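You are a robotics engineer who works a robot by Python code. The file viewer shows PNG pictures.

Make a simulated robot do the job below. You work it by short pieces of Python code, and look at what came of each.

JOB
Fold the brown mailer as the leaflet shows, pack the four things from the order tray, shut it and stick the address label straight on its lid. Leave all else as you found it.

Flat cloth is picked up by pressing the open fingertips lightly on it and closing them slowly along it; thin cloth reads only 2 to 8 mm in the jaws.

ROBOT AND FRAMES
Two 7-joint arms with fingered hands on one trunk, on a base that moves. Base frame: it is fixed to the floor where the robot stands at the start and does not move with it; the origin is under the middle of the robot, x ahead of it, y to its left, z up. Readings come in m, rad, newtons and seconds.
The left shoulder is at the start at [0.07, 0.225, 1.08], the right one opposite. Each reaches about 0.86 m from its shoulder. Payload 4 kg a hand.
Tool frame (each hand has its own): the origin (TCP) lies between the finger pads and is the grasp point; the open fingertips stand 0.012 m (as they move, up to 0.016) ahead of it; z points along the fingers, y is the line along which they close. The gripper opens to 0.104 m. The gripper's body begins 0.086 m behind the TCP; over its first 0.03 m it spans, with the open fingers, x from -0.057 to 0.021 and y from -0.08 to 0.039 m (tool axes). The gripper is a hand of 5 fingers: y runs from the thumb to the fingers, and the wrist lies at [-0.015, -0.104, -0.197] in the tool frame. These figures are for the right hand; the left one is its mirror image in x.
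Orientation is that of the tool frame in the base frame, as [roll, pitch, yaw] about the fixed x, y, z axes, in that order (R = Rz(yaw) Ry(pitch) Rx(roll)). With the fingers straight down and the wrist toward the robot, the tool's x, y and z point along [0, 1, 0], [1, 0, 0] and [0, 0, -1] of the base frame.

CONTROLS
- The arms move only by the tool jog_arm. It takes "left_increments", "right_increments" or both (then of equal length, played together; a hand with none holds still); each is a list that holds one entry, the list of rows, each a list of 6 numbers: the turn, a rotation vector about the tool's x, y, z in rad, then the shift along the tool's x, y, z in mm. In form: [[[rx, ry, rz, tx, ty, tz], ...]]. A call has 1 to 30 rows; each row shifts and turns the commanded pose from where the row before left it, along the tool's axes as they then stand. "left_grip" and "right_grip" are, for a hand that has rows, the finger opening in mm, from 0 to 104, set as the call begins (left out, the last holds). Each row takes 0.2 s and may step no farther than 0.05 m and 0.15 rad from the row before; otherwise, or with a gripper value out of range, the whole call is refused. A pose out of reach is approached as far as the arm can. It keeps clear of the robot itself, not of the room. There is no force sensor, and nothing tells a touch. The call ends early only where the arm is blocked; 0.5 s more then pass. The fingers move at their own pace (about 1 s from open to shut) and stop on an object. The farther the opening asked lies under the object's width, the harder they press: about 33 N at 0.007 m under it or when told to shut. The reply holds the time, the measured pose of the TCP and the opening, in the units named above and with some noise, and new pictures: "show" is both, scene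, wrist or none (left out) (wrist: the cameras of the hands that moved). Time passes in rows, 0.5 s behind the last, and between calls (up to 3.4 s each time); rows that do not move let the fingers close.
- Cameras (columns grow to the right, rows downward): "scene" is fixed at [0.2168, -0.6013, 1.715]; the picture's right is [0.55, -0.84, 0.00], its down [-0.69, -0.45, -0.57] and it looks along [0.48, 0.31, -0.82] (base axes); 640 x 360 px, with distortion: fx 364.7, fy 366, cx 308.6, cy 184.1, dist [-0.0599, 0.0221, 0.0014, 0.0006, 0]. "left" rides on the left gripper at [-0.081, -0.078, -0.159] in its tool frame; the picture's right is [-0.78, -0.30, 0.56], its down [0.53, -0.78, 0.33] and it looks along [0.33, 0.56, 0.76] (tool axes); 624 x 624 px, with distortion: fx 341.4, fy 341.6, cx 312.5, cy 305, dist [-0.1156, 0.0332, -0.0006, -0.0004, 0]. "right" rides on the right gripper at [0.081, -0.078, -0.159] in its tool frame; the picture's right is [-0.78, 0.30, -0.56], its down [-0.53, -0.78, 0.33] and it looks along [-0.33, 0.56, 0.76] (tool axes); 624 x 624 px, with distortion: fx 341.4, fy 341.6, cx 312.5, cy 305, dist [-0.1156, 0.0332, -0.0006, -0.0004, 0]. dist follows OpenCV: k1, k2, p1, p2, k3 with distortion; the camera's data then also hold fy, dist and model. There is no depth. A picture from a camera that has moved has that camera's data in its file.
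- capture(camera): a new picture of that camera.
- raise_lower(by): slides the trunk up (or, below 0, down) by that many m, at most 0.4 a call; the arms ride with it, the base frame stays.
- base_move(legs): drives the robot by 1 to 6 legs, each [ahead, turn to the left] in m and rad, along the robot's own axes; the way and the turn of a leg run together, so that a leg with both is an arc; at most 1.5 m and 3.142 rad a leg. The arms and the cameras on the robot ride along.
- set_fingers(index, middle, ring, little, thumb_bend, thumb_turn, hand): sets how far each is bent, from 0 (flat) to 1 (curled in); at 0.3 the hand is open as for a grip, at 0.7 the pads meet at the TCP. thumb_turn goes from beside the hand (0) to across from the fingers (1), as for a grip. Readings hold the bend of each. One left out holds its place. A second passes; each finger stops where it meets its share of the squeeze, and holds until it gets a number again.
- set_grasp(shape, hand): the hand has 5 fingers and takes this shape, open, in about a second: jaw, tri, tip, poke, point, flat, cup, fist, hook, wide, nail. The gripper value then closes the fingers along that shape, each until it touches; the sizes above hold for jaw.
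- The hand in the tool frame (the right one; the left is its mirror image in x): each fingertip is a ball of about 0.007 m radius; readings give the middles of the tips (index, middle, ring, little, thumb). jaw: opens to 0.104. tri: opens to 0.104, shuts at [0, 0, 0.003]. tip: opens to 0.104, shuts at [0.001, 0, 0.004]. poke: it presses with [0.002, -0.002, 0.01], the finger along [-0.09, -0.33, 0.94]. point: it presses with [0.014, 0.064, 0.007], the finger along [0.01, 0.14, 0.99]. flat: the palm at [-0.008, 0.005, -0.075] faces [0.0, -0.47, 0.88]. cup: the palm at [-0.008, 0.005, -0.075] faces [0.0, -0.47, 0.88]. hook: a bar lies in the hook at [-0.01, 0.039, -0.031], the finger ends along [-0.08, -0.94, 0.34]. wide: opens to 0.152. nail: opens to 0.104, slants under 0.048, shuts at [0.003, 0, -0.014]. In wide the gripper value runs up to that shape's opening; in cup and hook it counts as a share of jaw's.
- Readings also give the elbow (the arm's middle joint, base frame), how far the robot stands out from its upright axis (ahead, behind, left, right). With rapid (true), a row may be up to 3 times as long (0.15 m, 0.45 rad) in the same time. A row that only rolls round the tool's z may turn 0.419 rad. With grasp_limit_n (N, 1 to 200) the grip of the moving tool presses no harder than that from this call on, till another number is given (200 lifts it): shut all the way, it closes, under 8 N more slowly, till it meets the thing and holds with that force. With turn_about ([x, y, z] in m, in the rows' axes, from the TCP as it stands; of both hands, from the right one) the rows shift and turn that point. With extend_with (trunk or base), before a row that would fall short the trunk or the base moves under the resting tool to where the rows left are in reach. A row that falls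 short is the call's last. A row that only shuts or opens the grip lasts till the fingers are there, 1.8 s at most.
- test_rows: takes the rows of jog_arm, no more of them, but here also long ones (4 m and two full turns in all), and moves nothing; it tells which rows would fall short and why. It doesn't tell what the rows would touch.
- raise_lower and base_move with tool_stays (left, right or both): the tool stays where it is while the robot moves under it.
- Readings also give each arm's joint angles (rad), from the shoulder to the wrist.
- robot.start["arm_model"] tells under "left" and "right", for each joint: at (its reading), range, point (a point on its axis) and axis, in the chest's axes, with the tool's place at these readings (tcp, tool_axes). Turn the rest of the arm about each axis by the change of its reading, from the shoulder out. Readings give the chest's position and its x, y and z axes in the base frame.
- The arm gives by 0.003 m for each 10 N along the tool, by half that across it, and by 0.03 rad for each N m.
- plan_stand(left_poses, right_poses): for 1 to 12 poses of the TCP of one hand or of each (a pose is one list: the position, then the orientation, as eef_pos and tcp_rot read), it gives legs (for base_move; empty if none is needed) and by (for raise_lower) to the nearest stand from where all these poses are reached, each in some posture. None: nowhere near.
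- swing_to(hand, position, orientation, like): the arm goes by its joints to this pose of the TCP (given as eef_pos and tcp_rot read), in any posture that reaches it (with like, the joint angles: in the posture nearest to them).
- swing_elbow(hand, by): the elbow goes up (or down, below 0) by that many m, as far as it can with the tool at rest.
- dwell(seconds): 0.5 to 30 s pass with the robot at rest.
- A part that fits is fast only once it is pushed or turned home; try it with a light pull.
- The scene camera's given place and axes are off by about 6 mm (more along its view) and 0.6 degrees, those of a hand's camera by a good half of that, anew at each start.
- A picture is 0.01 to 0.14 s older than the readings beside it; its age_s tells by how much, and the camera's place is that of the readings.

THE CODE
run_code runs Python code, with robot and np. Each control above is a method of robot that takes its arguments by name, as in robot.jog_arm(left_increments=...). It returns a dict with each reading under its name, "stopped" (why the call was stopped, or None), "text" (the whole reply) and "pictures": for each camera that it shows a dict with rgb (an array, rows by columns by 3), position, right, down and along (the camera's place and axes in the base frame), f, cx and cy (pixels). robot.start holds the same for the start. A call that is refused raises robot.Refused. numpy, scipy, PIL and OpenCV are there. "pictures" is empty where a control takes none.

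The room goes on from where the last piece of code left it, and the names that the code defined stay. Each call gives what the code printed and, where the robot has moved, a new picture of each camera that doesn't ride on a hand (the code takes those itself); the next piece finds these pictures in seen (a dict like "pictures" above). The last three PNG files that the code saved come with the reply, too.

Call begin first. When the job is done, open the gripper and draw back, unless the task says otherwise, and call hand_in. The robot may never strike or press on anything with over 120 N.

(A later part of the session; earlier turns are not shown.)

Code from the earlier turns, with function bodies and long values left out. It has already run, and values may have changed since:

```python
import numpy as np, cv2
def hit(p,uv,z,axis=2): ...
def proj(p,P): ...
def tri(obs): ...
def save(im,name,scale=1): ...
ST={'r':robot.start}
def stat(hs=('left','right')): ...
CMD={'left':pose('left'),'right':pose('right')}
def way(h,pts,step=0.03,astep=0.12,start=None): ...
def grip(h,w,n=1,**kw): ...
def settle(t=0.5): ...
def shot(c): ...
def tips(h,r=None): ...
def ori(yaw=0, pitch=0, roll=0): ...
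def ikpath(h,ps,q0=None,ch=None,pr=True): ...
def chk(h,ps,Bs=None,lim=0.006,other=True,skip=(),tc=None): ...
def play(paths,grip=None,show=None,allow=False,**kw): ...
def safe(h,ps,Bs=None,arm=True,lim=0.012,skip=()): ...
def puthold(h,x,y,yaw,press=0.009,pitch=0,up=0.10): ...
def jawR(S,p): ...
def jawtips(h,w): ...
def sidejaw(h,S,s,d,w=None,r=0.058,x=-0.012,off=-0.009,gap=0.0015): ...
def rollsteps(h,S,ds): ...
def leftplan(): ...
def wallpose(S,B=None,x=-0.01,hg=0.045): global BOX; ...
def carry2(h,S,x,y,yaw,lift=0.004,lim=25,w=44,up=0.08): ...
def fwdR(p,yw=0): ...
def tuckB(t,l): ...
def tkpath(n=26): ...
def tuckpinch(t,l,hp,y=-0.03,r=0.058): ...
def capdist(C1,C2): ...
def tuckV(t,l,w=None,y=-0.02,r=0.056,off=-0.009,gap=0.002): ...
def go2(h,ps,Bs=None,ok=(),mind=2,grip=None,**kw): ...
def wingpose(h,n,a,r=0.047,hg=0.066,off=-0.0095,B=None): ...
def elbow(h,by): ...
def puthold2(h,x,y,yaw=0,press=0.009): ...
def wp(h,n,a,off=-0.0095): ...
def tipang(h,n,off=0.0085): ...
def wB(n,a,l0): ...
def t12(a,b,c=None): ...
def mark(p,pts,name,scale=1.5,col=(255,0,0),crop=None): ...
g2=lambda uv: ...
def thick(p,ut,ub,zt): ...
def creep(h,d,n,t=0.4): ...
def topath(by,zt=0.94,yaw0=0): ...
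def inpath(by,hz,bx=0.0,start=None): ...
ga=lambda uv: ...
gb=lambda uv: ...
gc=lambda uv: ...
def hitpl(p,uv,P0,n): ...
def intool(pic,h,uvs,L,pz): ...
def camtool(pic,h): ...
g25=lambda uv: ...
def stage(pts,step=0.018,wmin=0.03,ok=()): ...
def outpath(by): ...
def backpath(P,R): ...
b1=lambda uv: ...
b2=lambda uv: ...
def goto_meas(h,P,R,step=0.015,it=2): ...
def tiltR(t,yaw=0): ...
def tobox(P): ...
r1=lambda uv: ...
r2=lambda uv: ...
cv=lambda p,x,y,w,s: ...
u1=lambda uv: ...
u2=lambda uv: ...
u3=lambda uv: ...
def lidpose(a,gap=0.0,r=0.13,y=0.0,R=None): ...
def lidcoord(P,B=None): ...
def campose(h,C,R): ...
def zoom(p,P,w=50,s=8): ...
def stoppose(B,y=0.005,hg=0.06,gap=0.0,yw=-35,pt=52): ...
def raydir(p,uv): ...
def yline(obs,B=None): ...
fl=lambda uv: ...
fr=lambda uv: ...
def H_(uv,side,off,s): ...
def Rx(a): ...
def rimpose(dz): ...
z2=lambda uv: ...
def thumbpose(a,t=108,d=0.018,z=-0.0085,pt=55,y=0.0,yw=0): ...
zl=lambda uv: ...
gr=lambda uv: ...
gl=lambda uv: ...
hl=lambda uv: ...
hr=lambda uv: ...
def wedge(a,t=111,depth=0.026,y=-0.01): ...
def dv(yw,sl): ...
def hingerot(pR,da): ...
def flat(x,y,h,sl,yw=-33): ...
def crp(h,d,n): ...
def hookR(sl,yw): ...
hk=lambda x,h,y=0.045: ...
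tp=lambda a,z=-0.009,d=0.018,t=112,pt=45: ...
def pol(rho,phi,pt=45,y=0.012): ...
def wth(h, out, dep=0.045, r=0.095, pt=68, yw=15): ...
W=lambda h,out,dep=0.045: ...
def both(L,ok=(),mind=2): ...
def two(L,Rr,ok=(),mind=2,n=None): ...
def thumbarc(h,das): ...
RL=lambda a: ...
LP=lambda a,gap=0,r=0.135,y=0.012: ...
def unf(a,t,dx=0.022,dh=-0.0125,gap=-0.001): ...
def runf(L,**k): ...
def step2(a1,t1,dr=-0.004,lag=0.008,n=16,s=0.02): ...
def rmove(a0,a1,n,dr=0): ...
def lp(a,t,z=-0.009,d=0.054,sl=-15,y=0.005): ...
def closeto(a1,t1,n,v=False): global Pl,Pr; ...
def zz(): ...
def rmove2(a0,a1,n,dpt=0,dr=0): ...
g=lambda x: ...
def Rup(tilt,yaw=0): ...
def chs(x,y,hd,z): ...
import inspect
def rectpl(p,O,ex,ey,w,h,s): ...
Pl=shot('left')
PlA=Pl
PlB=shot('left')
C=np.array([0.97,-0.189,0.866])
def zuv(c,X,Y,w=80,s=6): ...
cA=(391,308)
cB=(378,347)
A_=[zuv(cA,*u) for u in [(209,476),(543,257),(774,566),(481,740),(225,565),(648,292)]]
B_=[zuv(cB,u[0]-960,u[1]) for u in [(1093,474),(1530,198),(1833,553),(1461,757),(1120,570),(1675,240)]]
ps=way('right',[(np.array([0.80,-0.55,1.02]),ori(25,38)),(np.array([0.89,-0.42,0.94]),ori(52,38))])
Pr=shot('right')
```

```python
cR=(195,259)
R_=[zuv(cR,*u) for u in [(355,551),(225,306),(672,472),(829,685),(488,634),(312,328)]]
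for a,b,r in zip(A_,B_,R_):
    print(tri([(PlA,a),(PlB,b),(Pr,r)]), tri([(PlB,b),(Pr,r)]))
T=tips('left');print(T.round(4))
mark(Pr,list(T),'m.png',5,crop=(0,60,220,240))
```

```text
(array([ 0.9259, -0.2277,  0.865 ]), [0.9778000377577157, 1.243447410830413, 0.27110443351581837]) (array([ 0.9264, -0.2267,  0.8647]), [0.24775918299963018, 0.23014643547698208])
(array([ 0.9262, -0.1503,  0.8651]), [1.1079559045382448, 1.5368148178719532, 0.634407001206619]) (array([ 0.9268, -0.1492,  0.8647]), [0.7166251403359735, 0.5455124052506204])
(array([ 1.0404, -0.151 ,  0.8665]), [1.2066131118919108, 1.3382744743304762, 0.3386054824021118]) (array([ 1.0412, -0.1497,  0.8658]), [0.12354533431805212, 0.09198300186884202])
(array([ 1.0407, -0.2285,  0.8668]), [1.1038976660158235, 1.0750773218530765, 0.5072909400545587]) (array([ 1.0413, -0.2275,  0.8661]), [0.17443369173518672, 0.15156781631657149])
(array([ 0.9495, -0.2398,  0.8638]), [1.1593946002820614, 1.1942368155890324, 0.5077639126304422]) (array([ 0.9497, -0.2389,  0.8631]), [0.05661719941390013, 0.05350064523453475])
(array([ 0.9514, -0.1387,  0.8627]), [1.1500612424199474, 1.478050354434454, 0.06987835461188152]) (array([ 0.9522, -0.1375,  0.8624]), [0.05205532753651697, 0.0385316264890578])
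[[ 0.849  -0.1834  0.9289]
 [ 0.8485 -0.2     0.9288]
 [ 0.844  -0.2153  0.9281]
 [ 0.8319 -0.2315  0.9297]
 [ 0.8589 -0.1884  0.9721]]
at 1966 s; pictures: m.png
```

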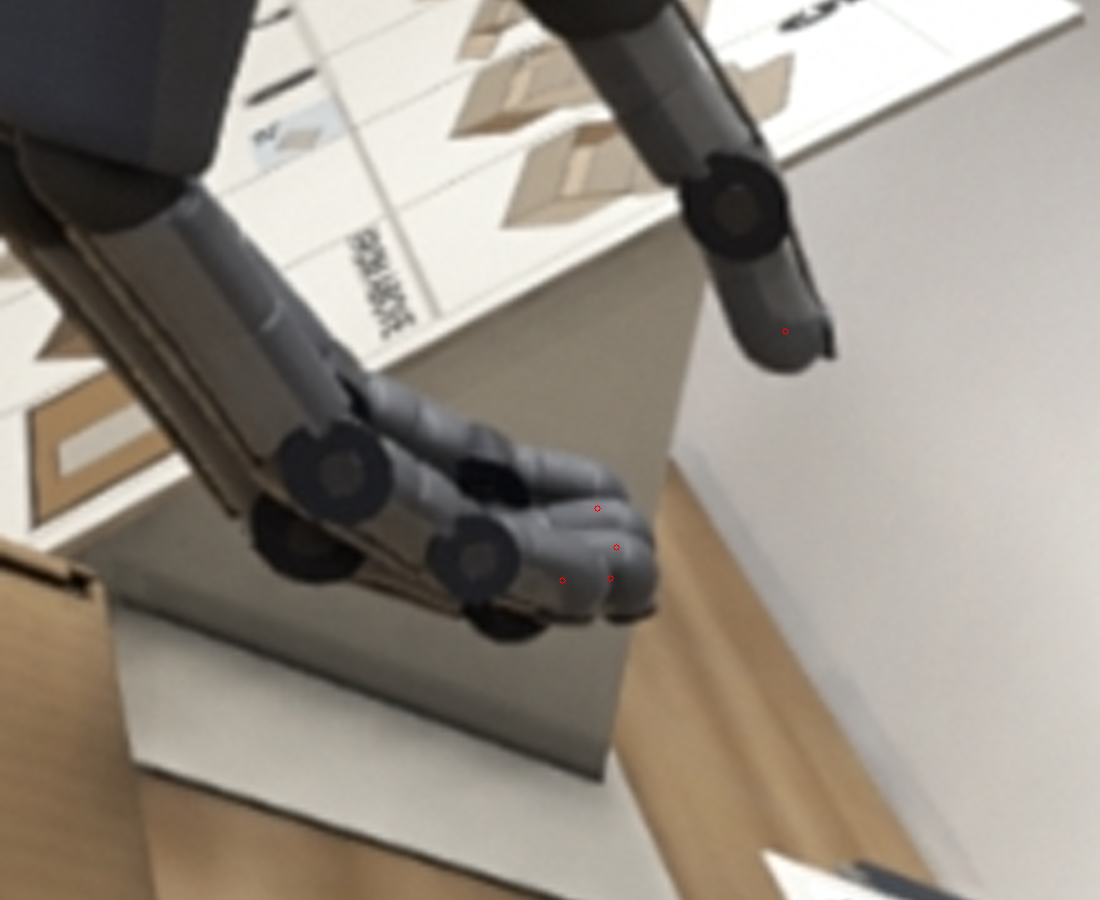

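```python
for t in (6,9,12,15):
    ps=way('left',[(np.array([0.895,-0.185,0.905]),Rup(t)),(np.array([0.905,-0.185,0.867]),Rup(t)),(np.array([0.935,-0.185,0.866]),Rup(t))],step=0.015)
    print(t); chk('left',ps,None,lim=0.04); e,m,Q=ikpath('left',ps,pr=False); print(np.max(e),np.min(m),Q[-1].round(2))
print(np.array(ST['r']['left_fingertips']))
```

```text
6
left near: {'back': ('palm', 1, 7), 'lid': ('palm', 1, 7), 'eBL': ('palm', 9, 5), 'wL': ('palm', 6, 7), 'sL': ('palm', 9, 5), 'bL': ('palm', 9, 6), 'iL': ('palm', 9, 6), 'printer': ('f02', -4, 10), 'table': ('f10', 24, 8)}
9.977888919766776e-06 0.3257630426403919 [ 1.47  0.14 -2.24  0.99  0.78 -0.62 -1.51]
9
left near: {'back': ('palm', 4, 7), 'lid': ('palm', 4, 7), 'eBL': ('palm', 10, 5), 'wL': ('palm', 9, 5), 'sL': ('palm', 9, 5), 'bL': ('palm', 11, 5), 'iL': ('palm', 11, 5), 'printer': ('f02', -3, 10), 'table': ('f10', 26, 8)}
1.1564846447617228e-05 0.3304601456248686 [ 1.48  0.14 -2.23  0.97  0.91 -0.62 -1.62]
12
left near: {'back': ('palm', 5, 7), 'lid': ('palm', 5, 7), 'eBL': ('palm', 11, 6), 'wL': ('palm', 10, 5), 'sL': ('palm', 11, 5), 'bL': ('palm', 12, 5), 'iL': ('palm', 12, 5), 'printer': ('f02', -2, 10), 'table': ('f10', 28, 9)}
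1.2483100719292218e-05 0.33487266332489174 [ 1.49  0.14 -2.22  0.95  1.05 -0.62 -1.75]
15
left near: {'back': ('palm', 8, 7), 'lid': ('palm', 8, 7), 'eBL': ('palm', 12, 6), 'wL': ('palm', 11, 6), 'sL': ('palm', 11, 6), 'bL': ('palm', 13, 6), 'iL': ('palm', 13, 6), 'printer': ('f02', -1, 10), 'table': ('f10', 30, 10)}
1.2830851727143786e-05 0.3435739197632235 [ 1.49  0.13 -2.2   0.92  1.17 -0.64 -1.88]
[[-0.0054  0.0216  0.0046]
 [ 0.0112  0.0218  0.0041]
 [ 0.0265  0.0236 -0.0001]
 [ 0.0427  0.0252 -0.0122]
 [-0.0004 -0.0227  0.0029]]
at 1966 s; pictures: none, as the robot has not moved
```

```python
Rg=Rup(12)
ps=way('left',[(np.array([0.895,-0.188,0.925]),Rg),(np.array([0.908,-0.188,0.90]),Rg),(np.array([0.910,-0.188,0.873]),Rg)],step=0.012)
go2('left',ps,grip=26); settle(); stat(('left',)); print(tips('left').round(4))
def lab2(C=np.array([0.93,-0.188,0.866])):
    global Pl,Pr
    Pl=shot('left');Pr=shot('right')
    save(np.hstack([zoom(Pl,C,120,4),zoom(Pr,C,80,6)]),'z.png')
    print(np.ravel(proj(Pl,C)).astype(int),np.ravel(proj(Pr,C)).astype(int))
lab2(); save(Pr['rgb'],'r.png',1.5)
```

```text
left near: {'back': ('palm', 12, 10), 'lid': ('palm', 12, 10)}
left every row is in reach
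left [ 0.9098 -0.1883  0.8744] [-1.779  0.    -1.567] w 0.0253 q [ 1.484  0.218 -2.105  1.117  0.89  -0.744 -1.677] elb [0.5549, -0.0064, 1.171]
t 1969.1 base [0.1573, -0.2807, -0.02] chest [0.1549, -0.2785, 1.2097]
[[ 0.91   -0.1821  0.8548]
 [ 0.9094 -0.1998  0.854 ]
 [ 0.9048 -0.215   0.8535]
 [ 0.8932 -0.2314  0.8537]
 [ 0.917  -0.1882  0.8945]]
[333 368] [165 248]
at 1969 s; pictures: scene, z.png, r.png
```

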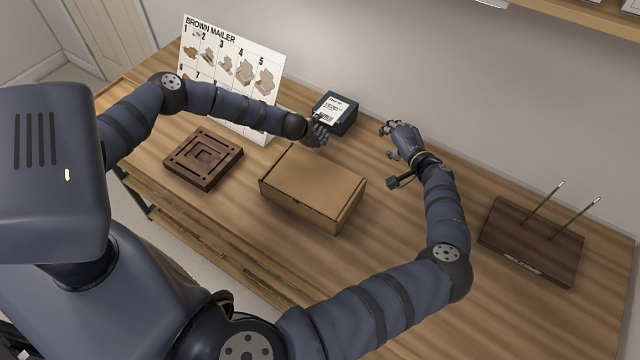

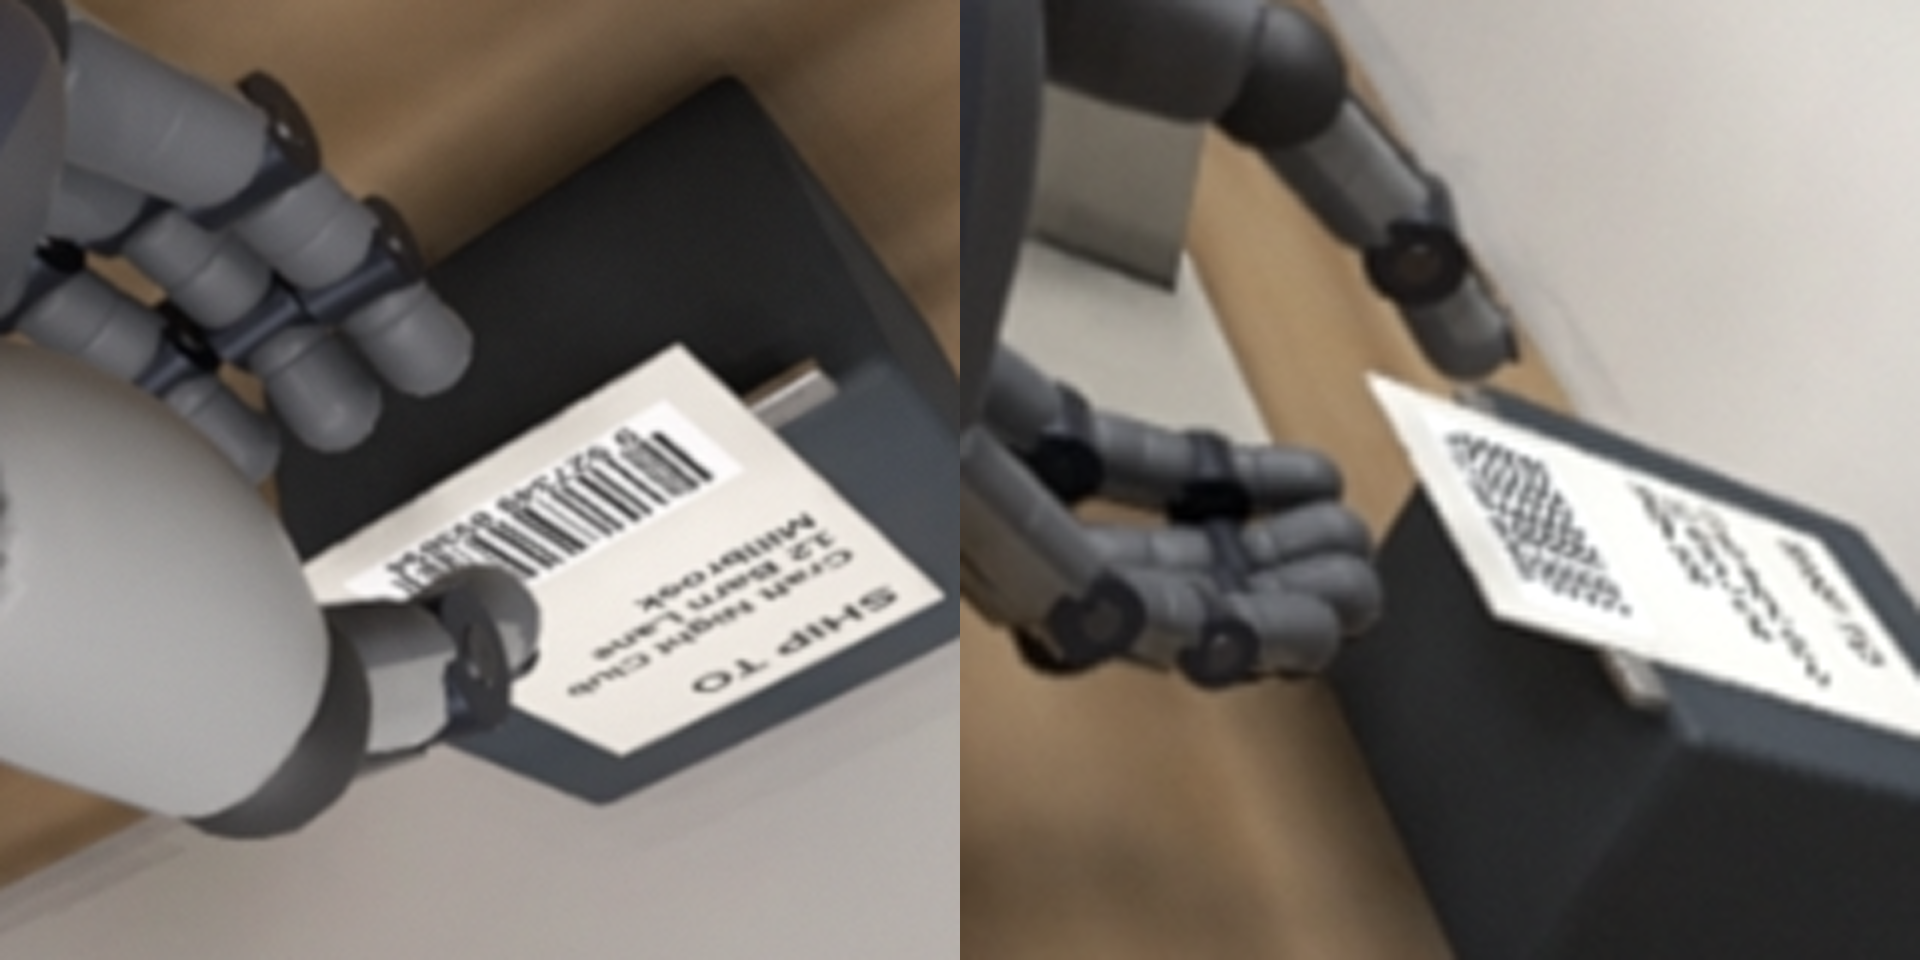

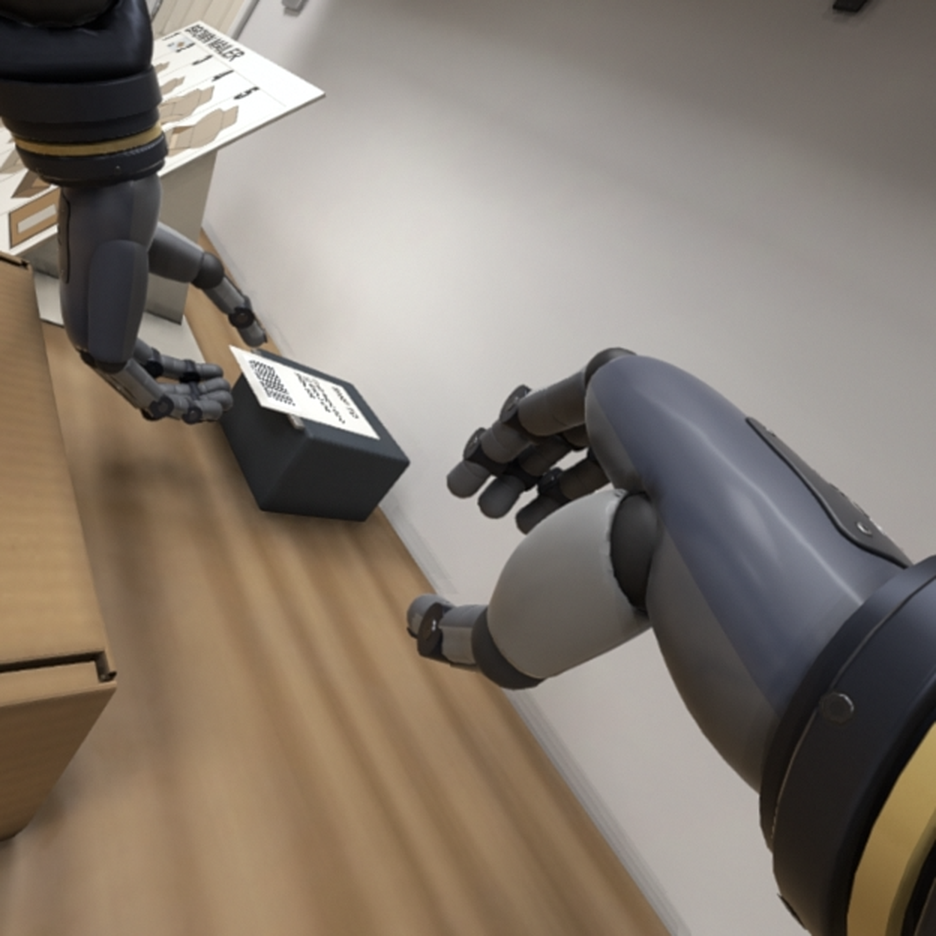

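```python
play({'left':way('left',[(np.array([0.916,-0.188,0.866]),Rg),(np.array([0.934,-0.188,0.8645]),Rg)],step=0.006)}); settle()
goto_meas('left',[0.9355,-0.188,0.8655],Rg,step=0.005); print(tips('left').round(4)); lab2()
```

```text
err [ 0.  -0.8 -1.5]
err [-0.1  1.4  0.2]
[[ 0.9357 -0.1806  0.8463]
 [ 0.9351 -0.1983  0.8456]
 [ 0.9305 -0.2135  0.845 ]
 [ 0.9189 -0.2299  0.8453]
 [ 0.9428 -0.1866  0.886 ]]
[309 364] [165 248]
at 1976 s; pictures: scene, z.png
```

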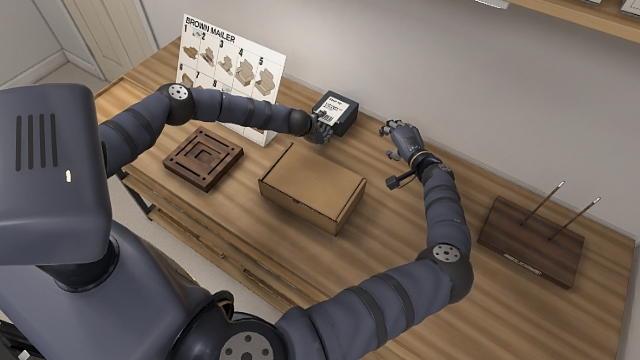

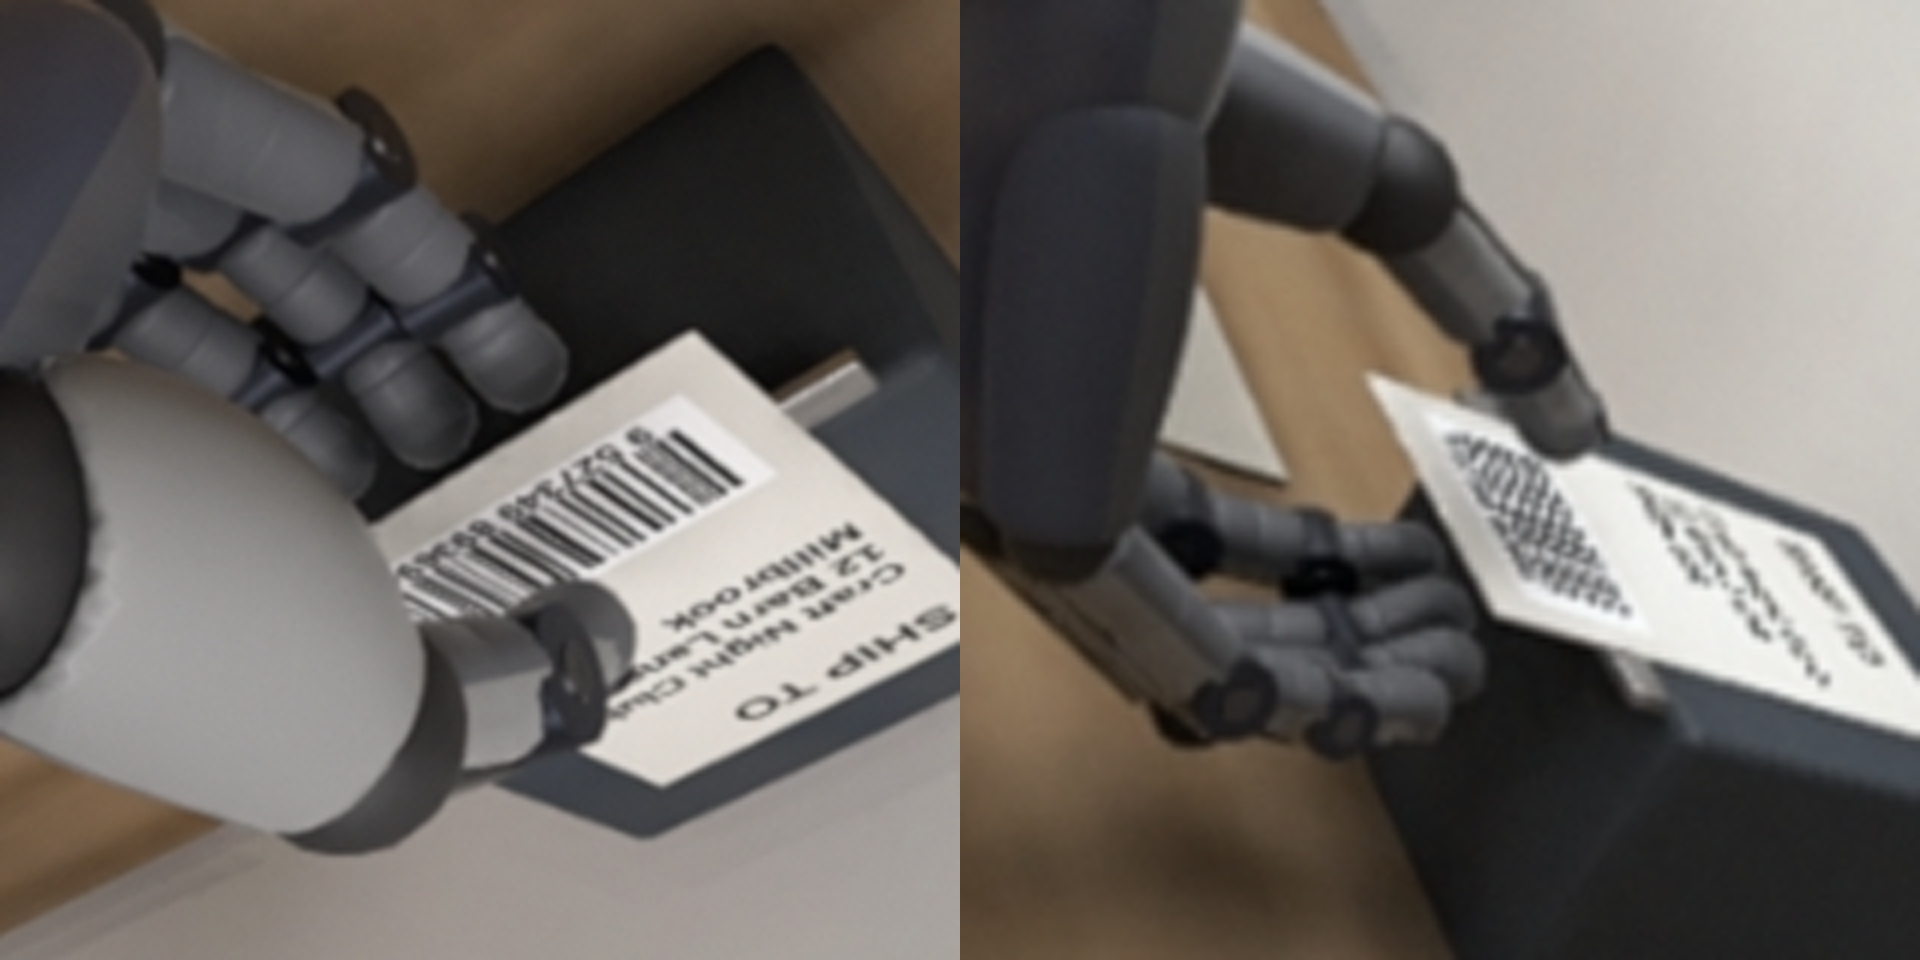

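```python
grip('left',16,grasp_limit_n=7); grip('left',8,grasp_limit_n=7); settle(); stat(('left',)); print(tips('left').round(4)); lab2()
```

```text
left [ 0.9355 -0.1869  0.8658] [-1.781 -0.001 -1.566] w 0.0091 q [ 1.412  0.175 -2.021  0.939  0.941 -0.709 -1.84 ] elb [0.5518, -0.0227, 1.1484]
t 1977.9 base [0.1573, -0.2807, -0.02] chest [0.1559, -0.2794, 1.2097]
[[ 0.9364 -0.1812  0.8543]
 [ 0.9377 -0.1981  0.8534]
 [ 0.9331 -0.2143  0.8544]
 [ 0.9211 -0.2297  0.8549]
 [ 0.9407 -0.1869  0.8763]]
[309 364] [165 248]
at 1978 s; pictures: scene, z.png
```

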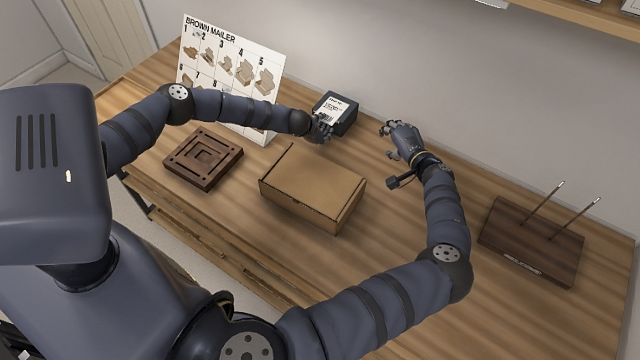

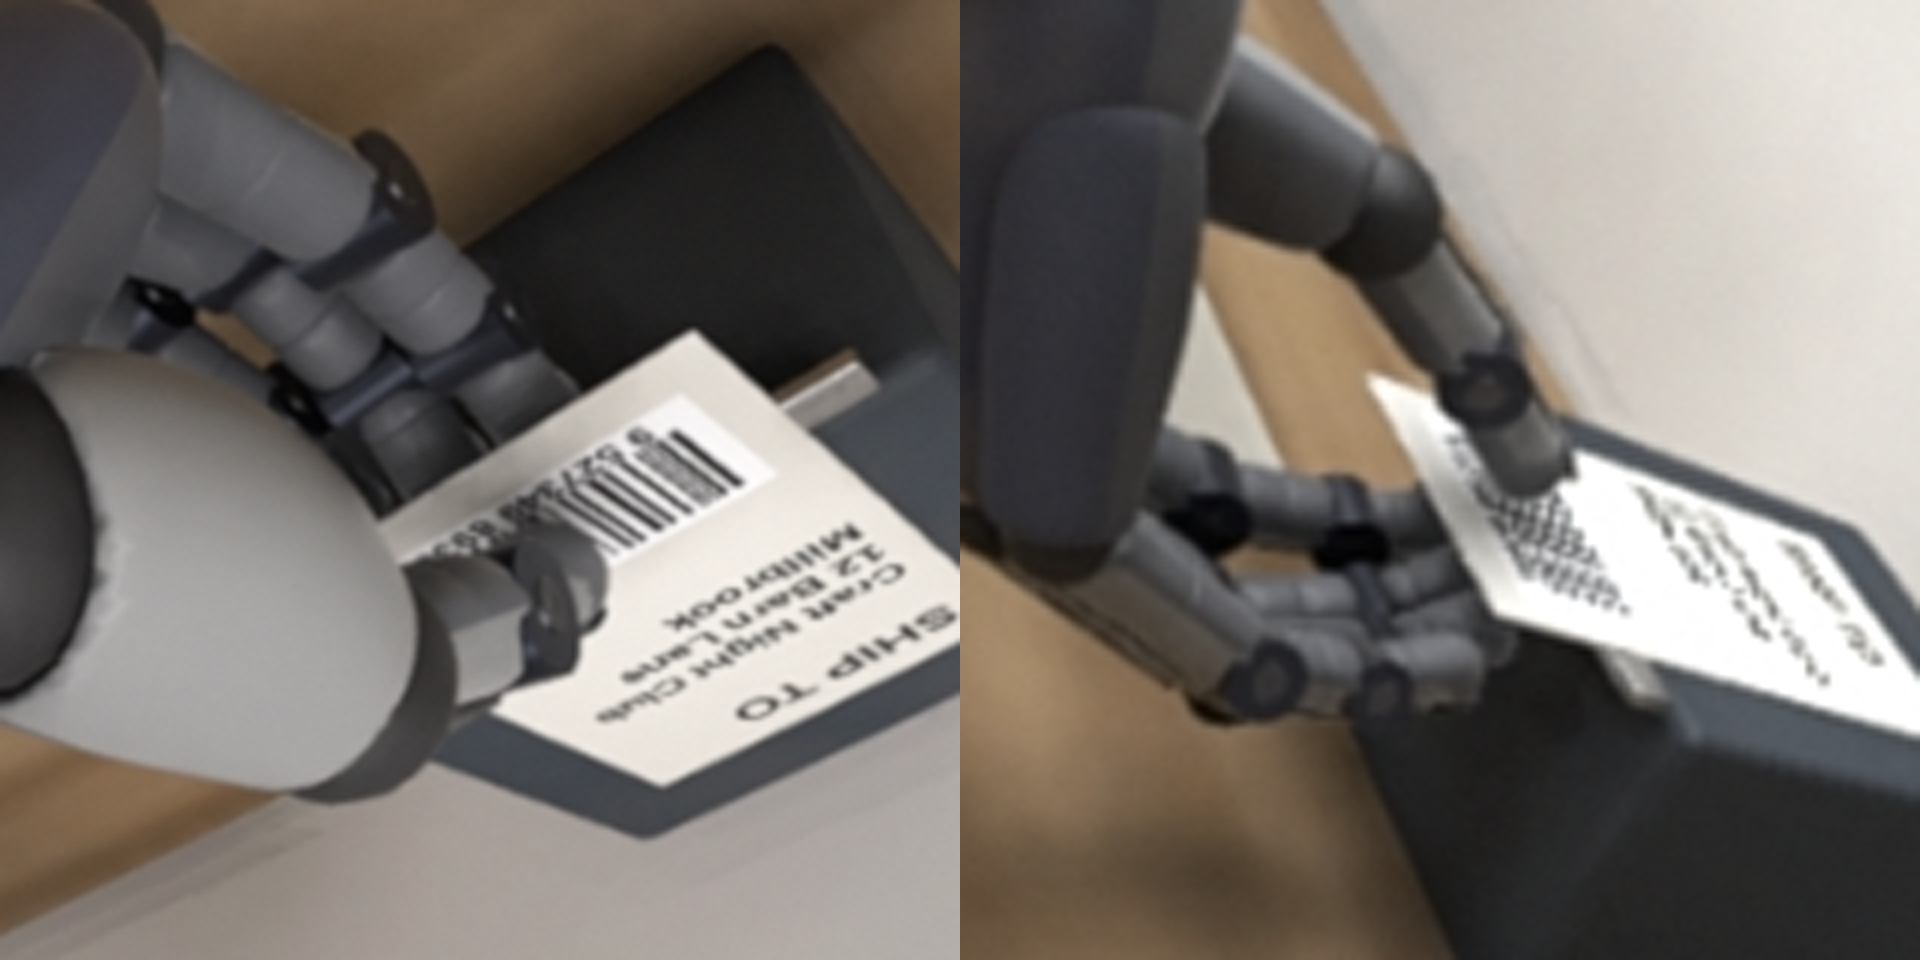

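```python
grip('left',0,grasp_limit_n=7); settle(1.0); stat(('left',)); print(tips('left').round(4)); print(np.array(ST['r']['left_fingertips'])); lab2()
```

```text
left [ 0.9352 -0.1869  0.8659] [-1.78   0.001 -1.567] w 0.0013 q [ 1.412  0.173 -2.023  0.939  0.941 -0.709 -1.84 ] elb [0.5542, -0.0241, 1.1493]
t 1979.8 base [0.1573, -0.2807, -0.02] chest [0.1557, -0.2794, 1.2097]
[[ 0.9374 -0.1807  0.8603]
 [ 0.9371 -0.1978  0.8603]
 [ 0.934  -0.2153  0.8599]
 [ 0.9227 -0.2292  0.8651]
 [ 0.9389 -0.1872  0.8728]]
[[-0.0062  0.005   0.0033]
 [ 0.0109  0.0051  0.003 ]
 [ 0.0284  0.0061  0.    ]
 [ 0.0423  0.0034 -0.0122]
 [ 0.0003 -0.0075  0.0022]]
[309 364] [165 248]
at 1980 s; pictures: scene, z.png
```

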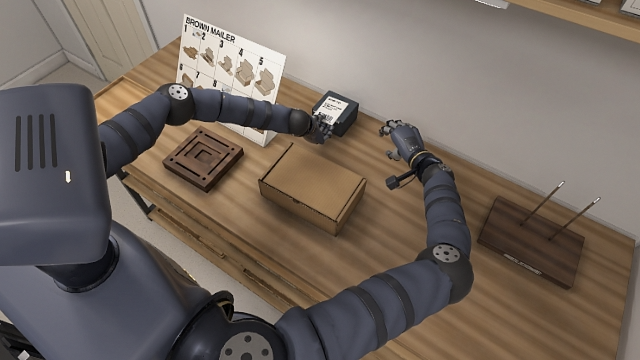

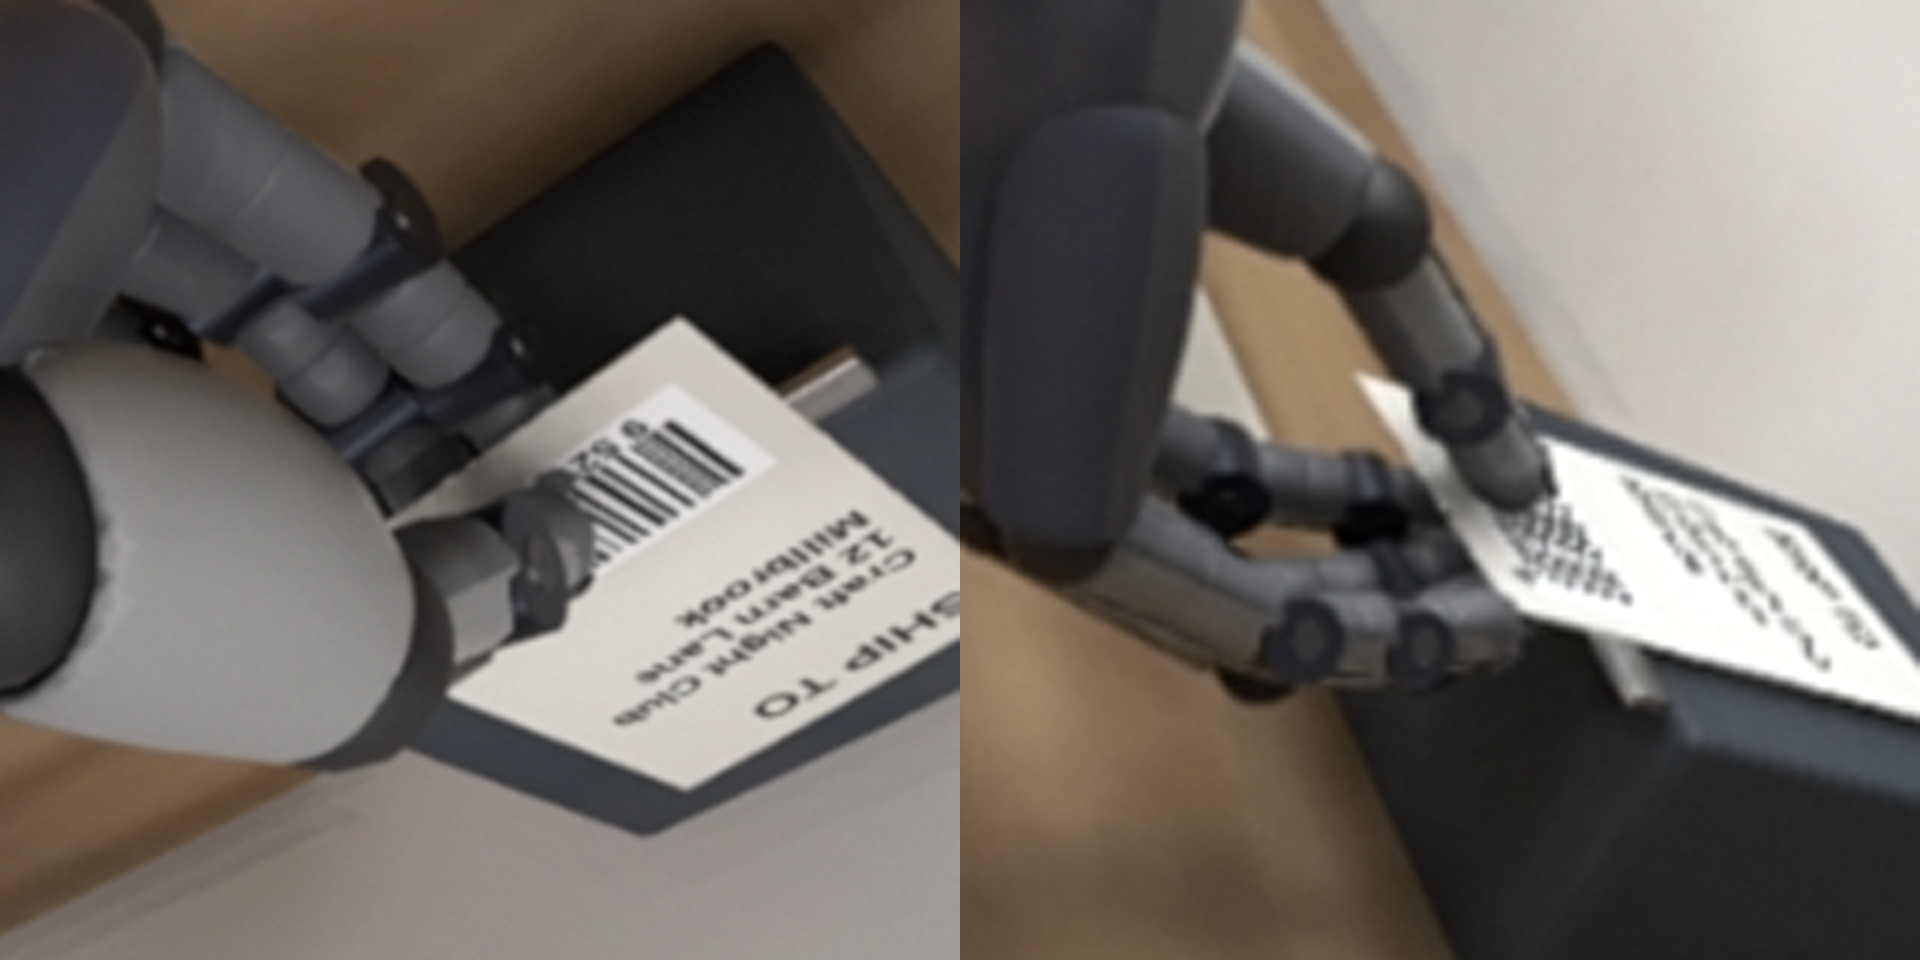

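```python
p,R=CMD['left']
play({'left':way('left',[(p+np.array([0,0,0.012]),R)],step=0.003)}); settle(1.0); print(np.array(ST['r']['left_fingertips'])); lab2(np.array([0.96,-0.188,0.876]))
```

```text
[[-0.0059  0.0057  0.0031]
 [ 0.0109  0.0051  0.003 ]
 [ 0.0278  0.0036 -0.0003]
 [ 0.042   0.0027 -0.0127]
 [-0.0002 -0.0059  0.0017]]
[336 383] [192 249]
at 1982 s; pictures: scene, z.png
```

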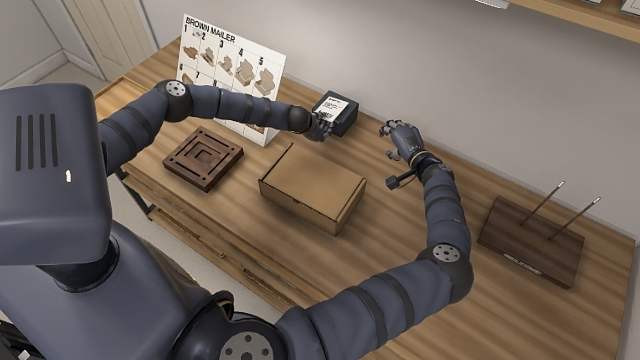

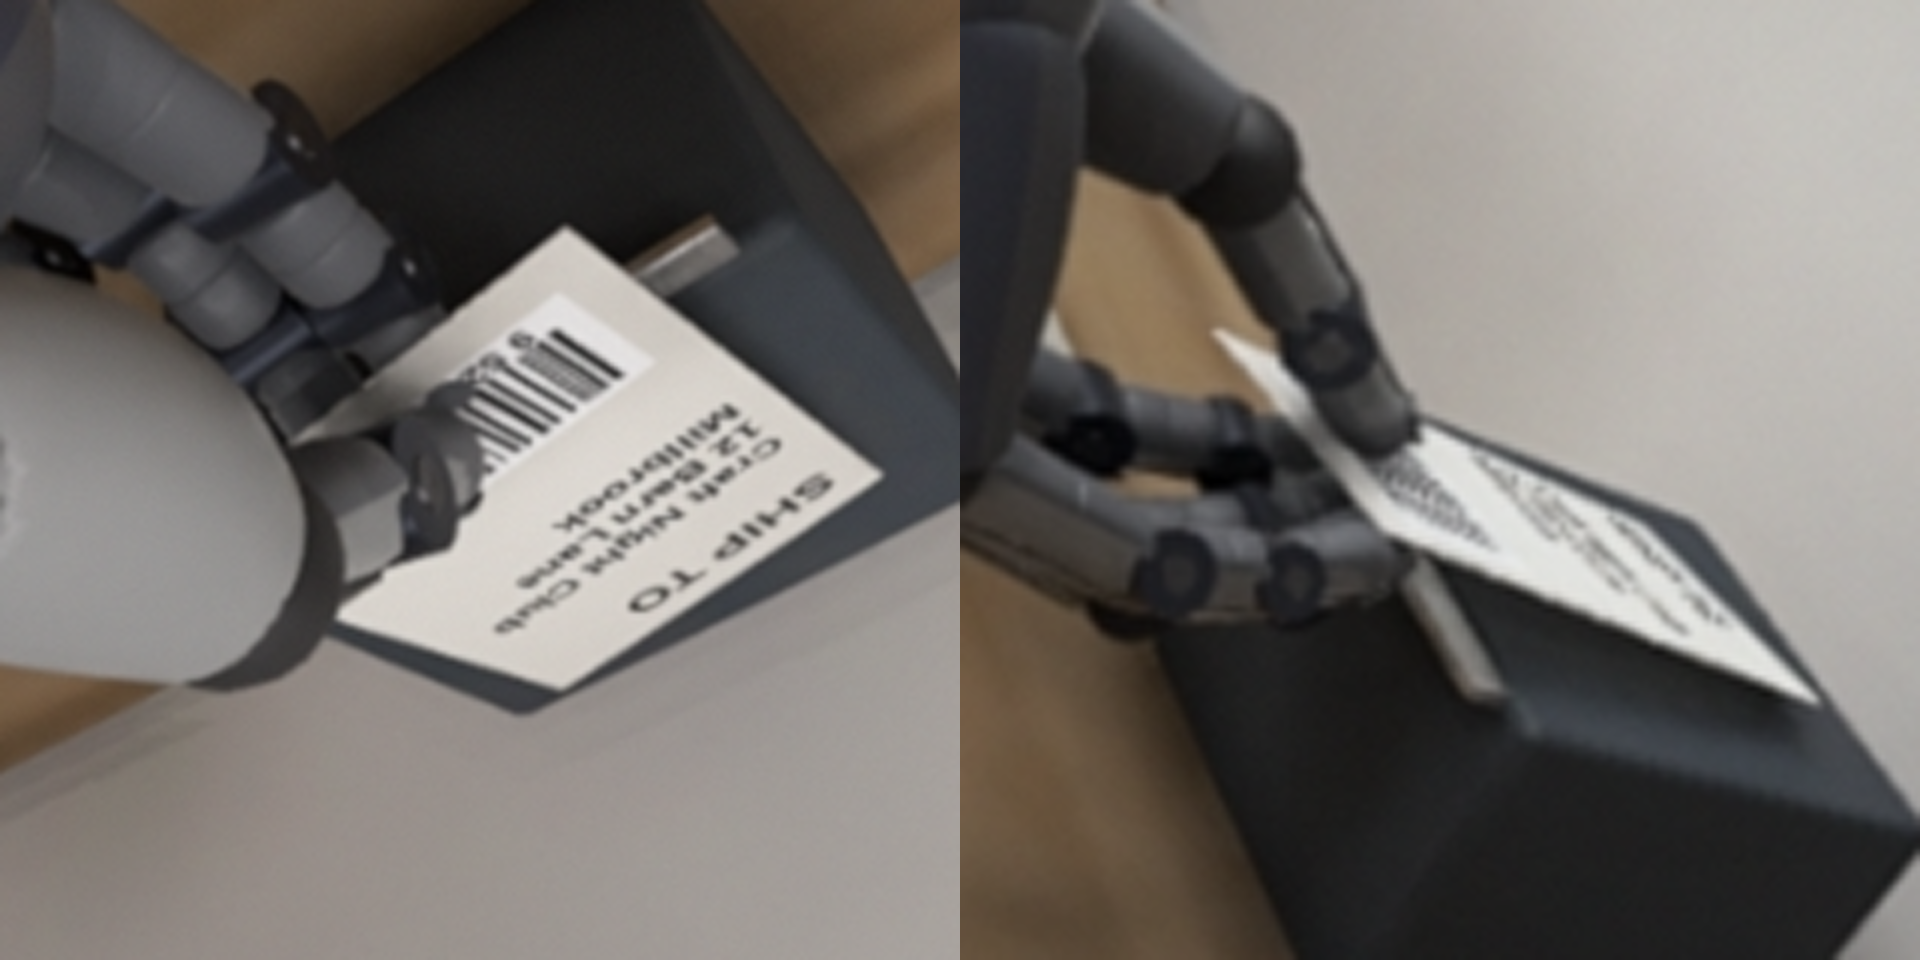

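```python
p,R=CMD['left']
play({'left':way('left',[(p+np.array([0,0,0.016]),R)],step=0.004)}); settle(1.0); print(np.array(ST['r']['left_fingertips']))
C=np.array([0.97,-0.188,0.888])
Pl1=shot('left');Pr1=shot('right'); settle(5.0); print(np.array(ST['r']['left_fingertips'])); lab2(C)
save(np.hstack([zoom(Pl1,C,120,4),zoom(Pr1,C,80,6)]),'z1.png')
```

```text
[[-0.0059  0.0057  0.0031]
 [ 0.0103  0.0046  0.0036]
 [ 0.0278  0.0036 -0.0003]
 [ 0.042   0.0027 -0.0127]
 [ 0.0005 -0.0059  0.002 ]]
[[-0.006   0.0065  0.0038]
 [ 0.0099  0.0057  0.0029]
 [ 0.0286  0.0033  0.0003]
 [ 0.042   0.0027 -0.0127]
 [ 0.0005 -0.0059  0.002 ]]
[346 385] [205 244]
at 1989 s; pictures: scene, z.png, z1.png
```

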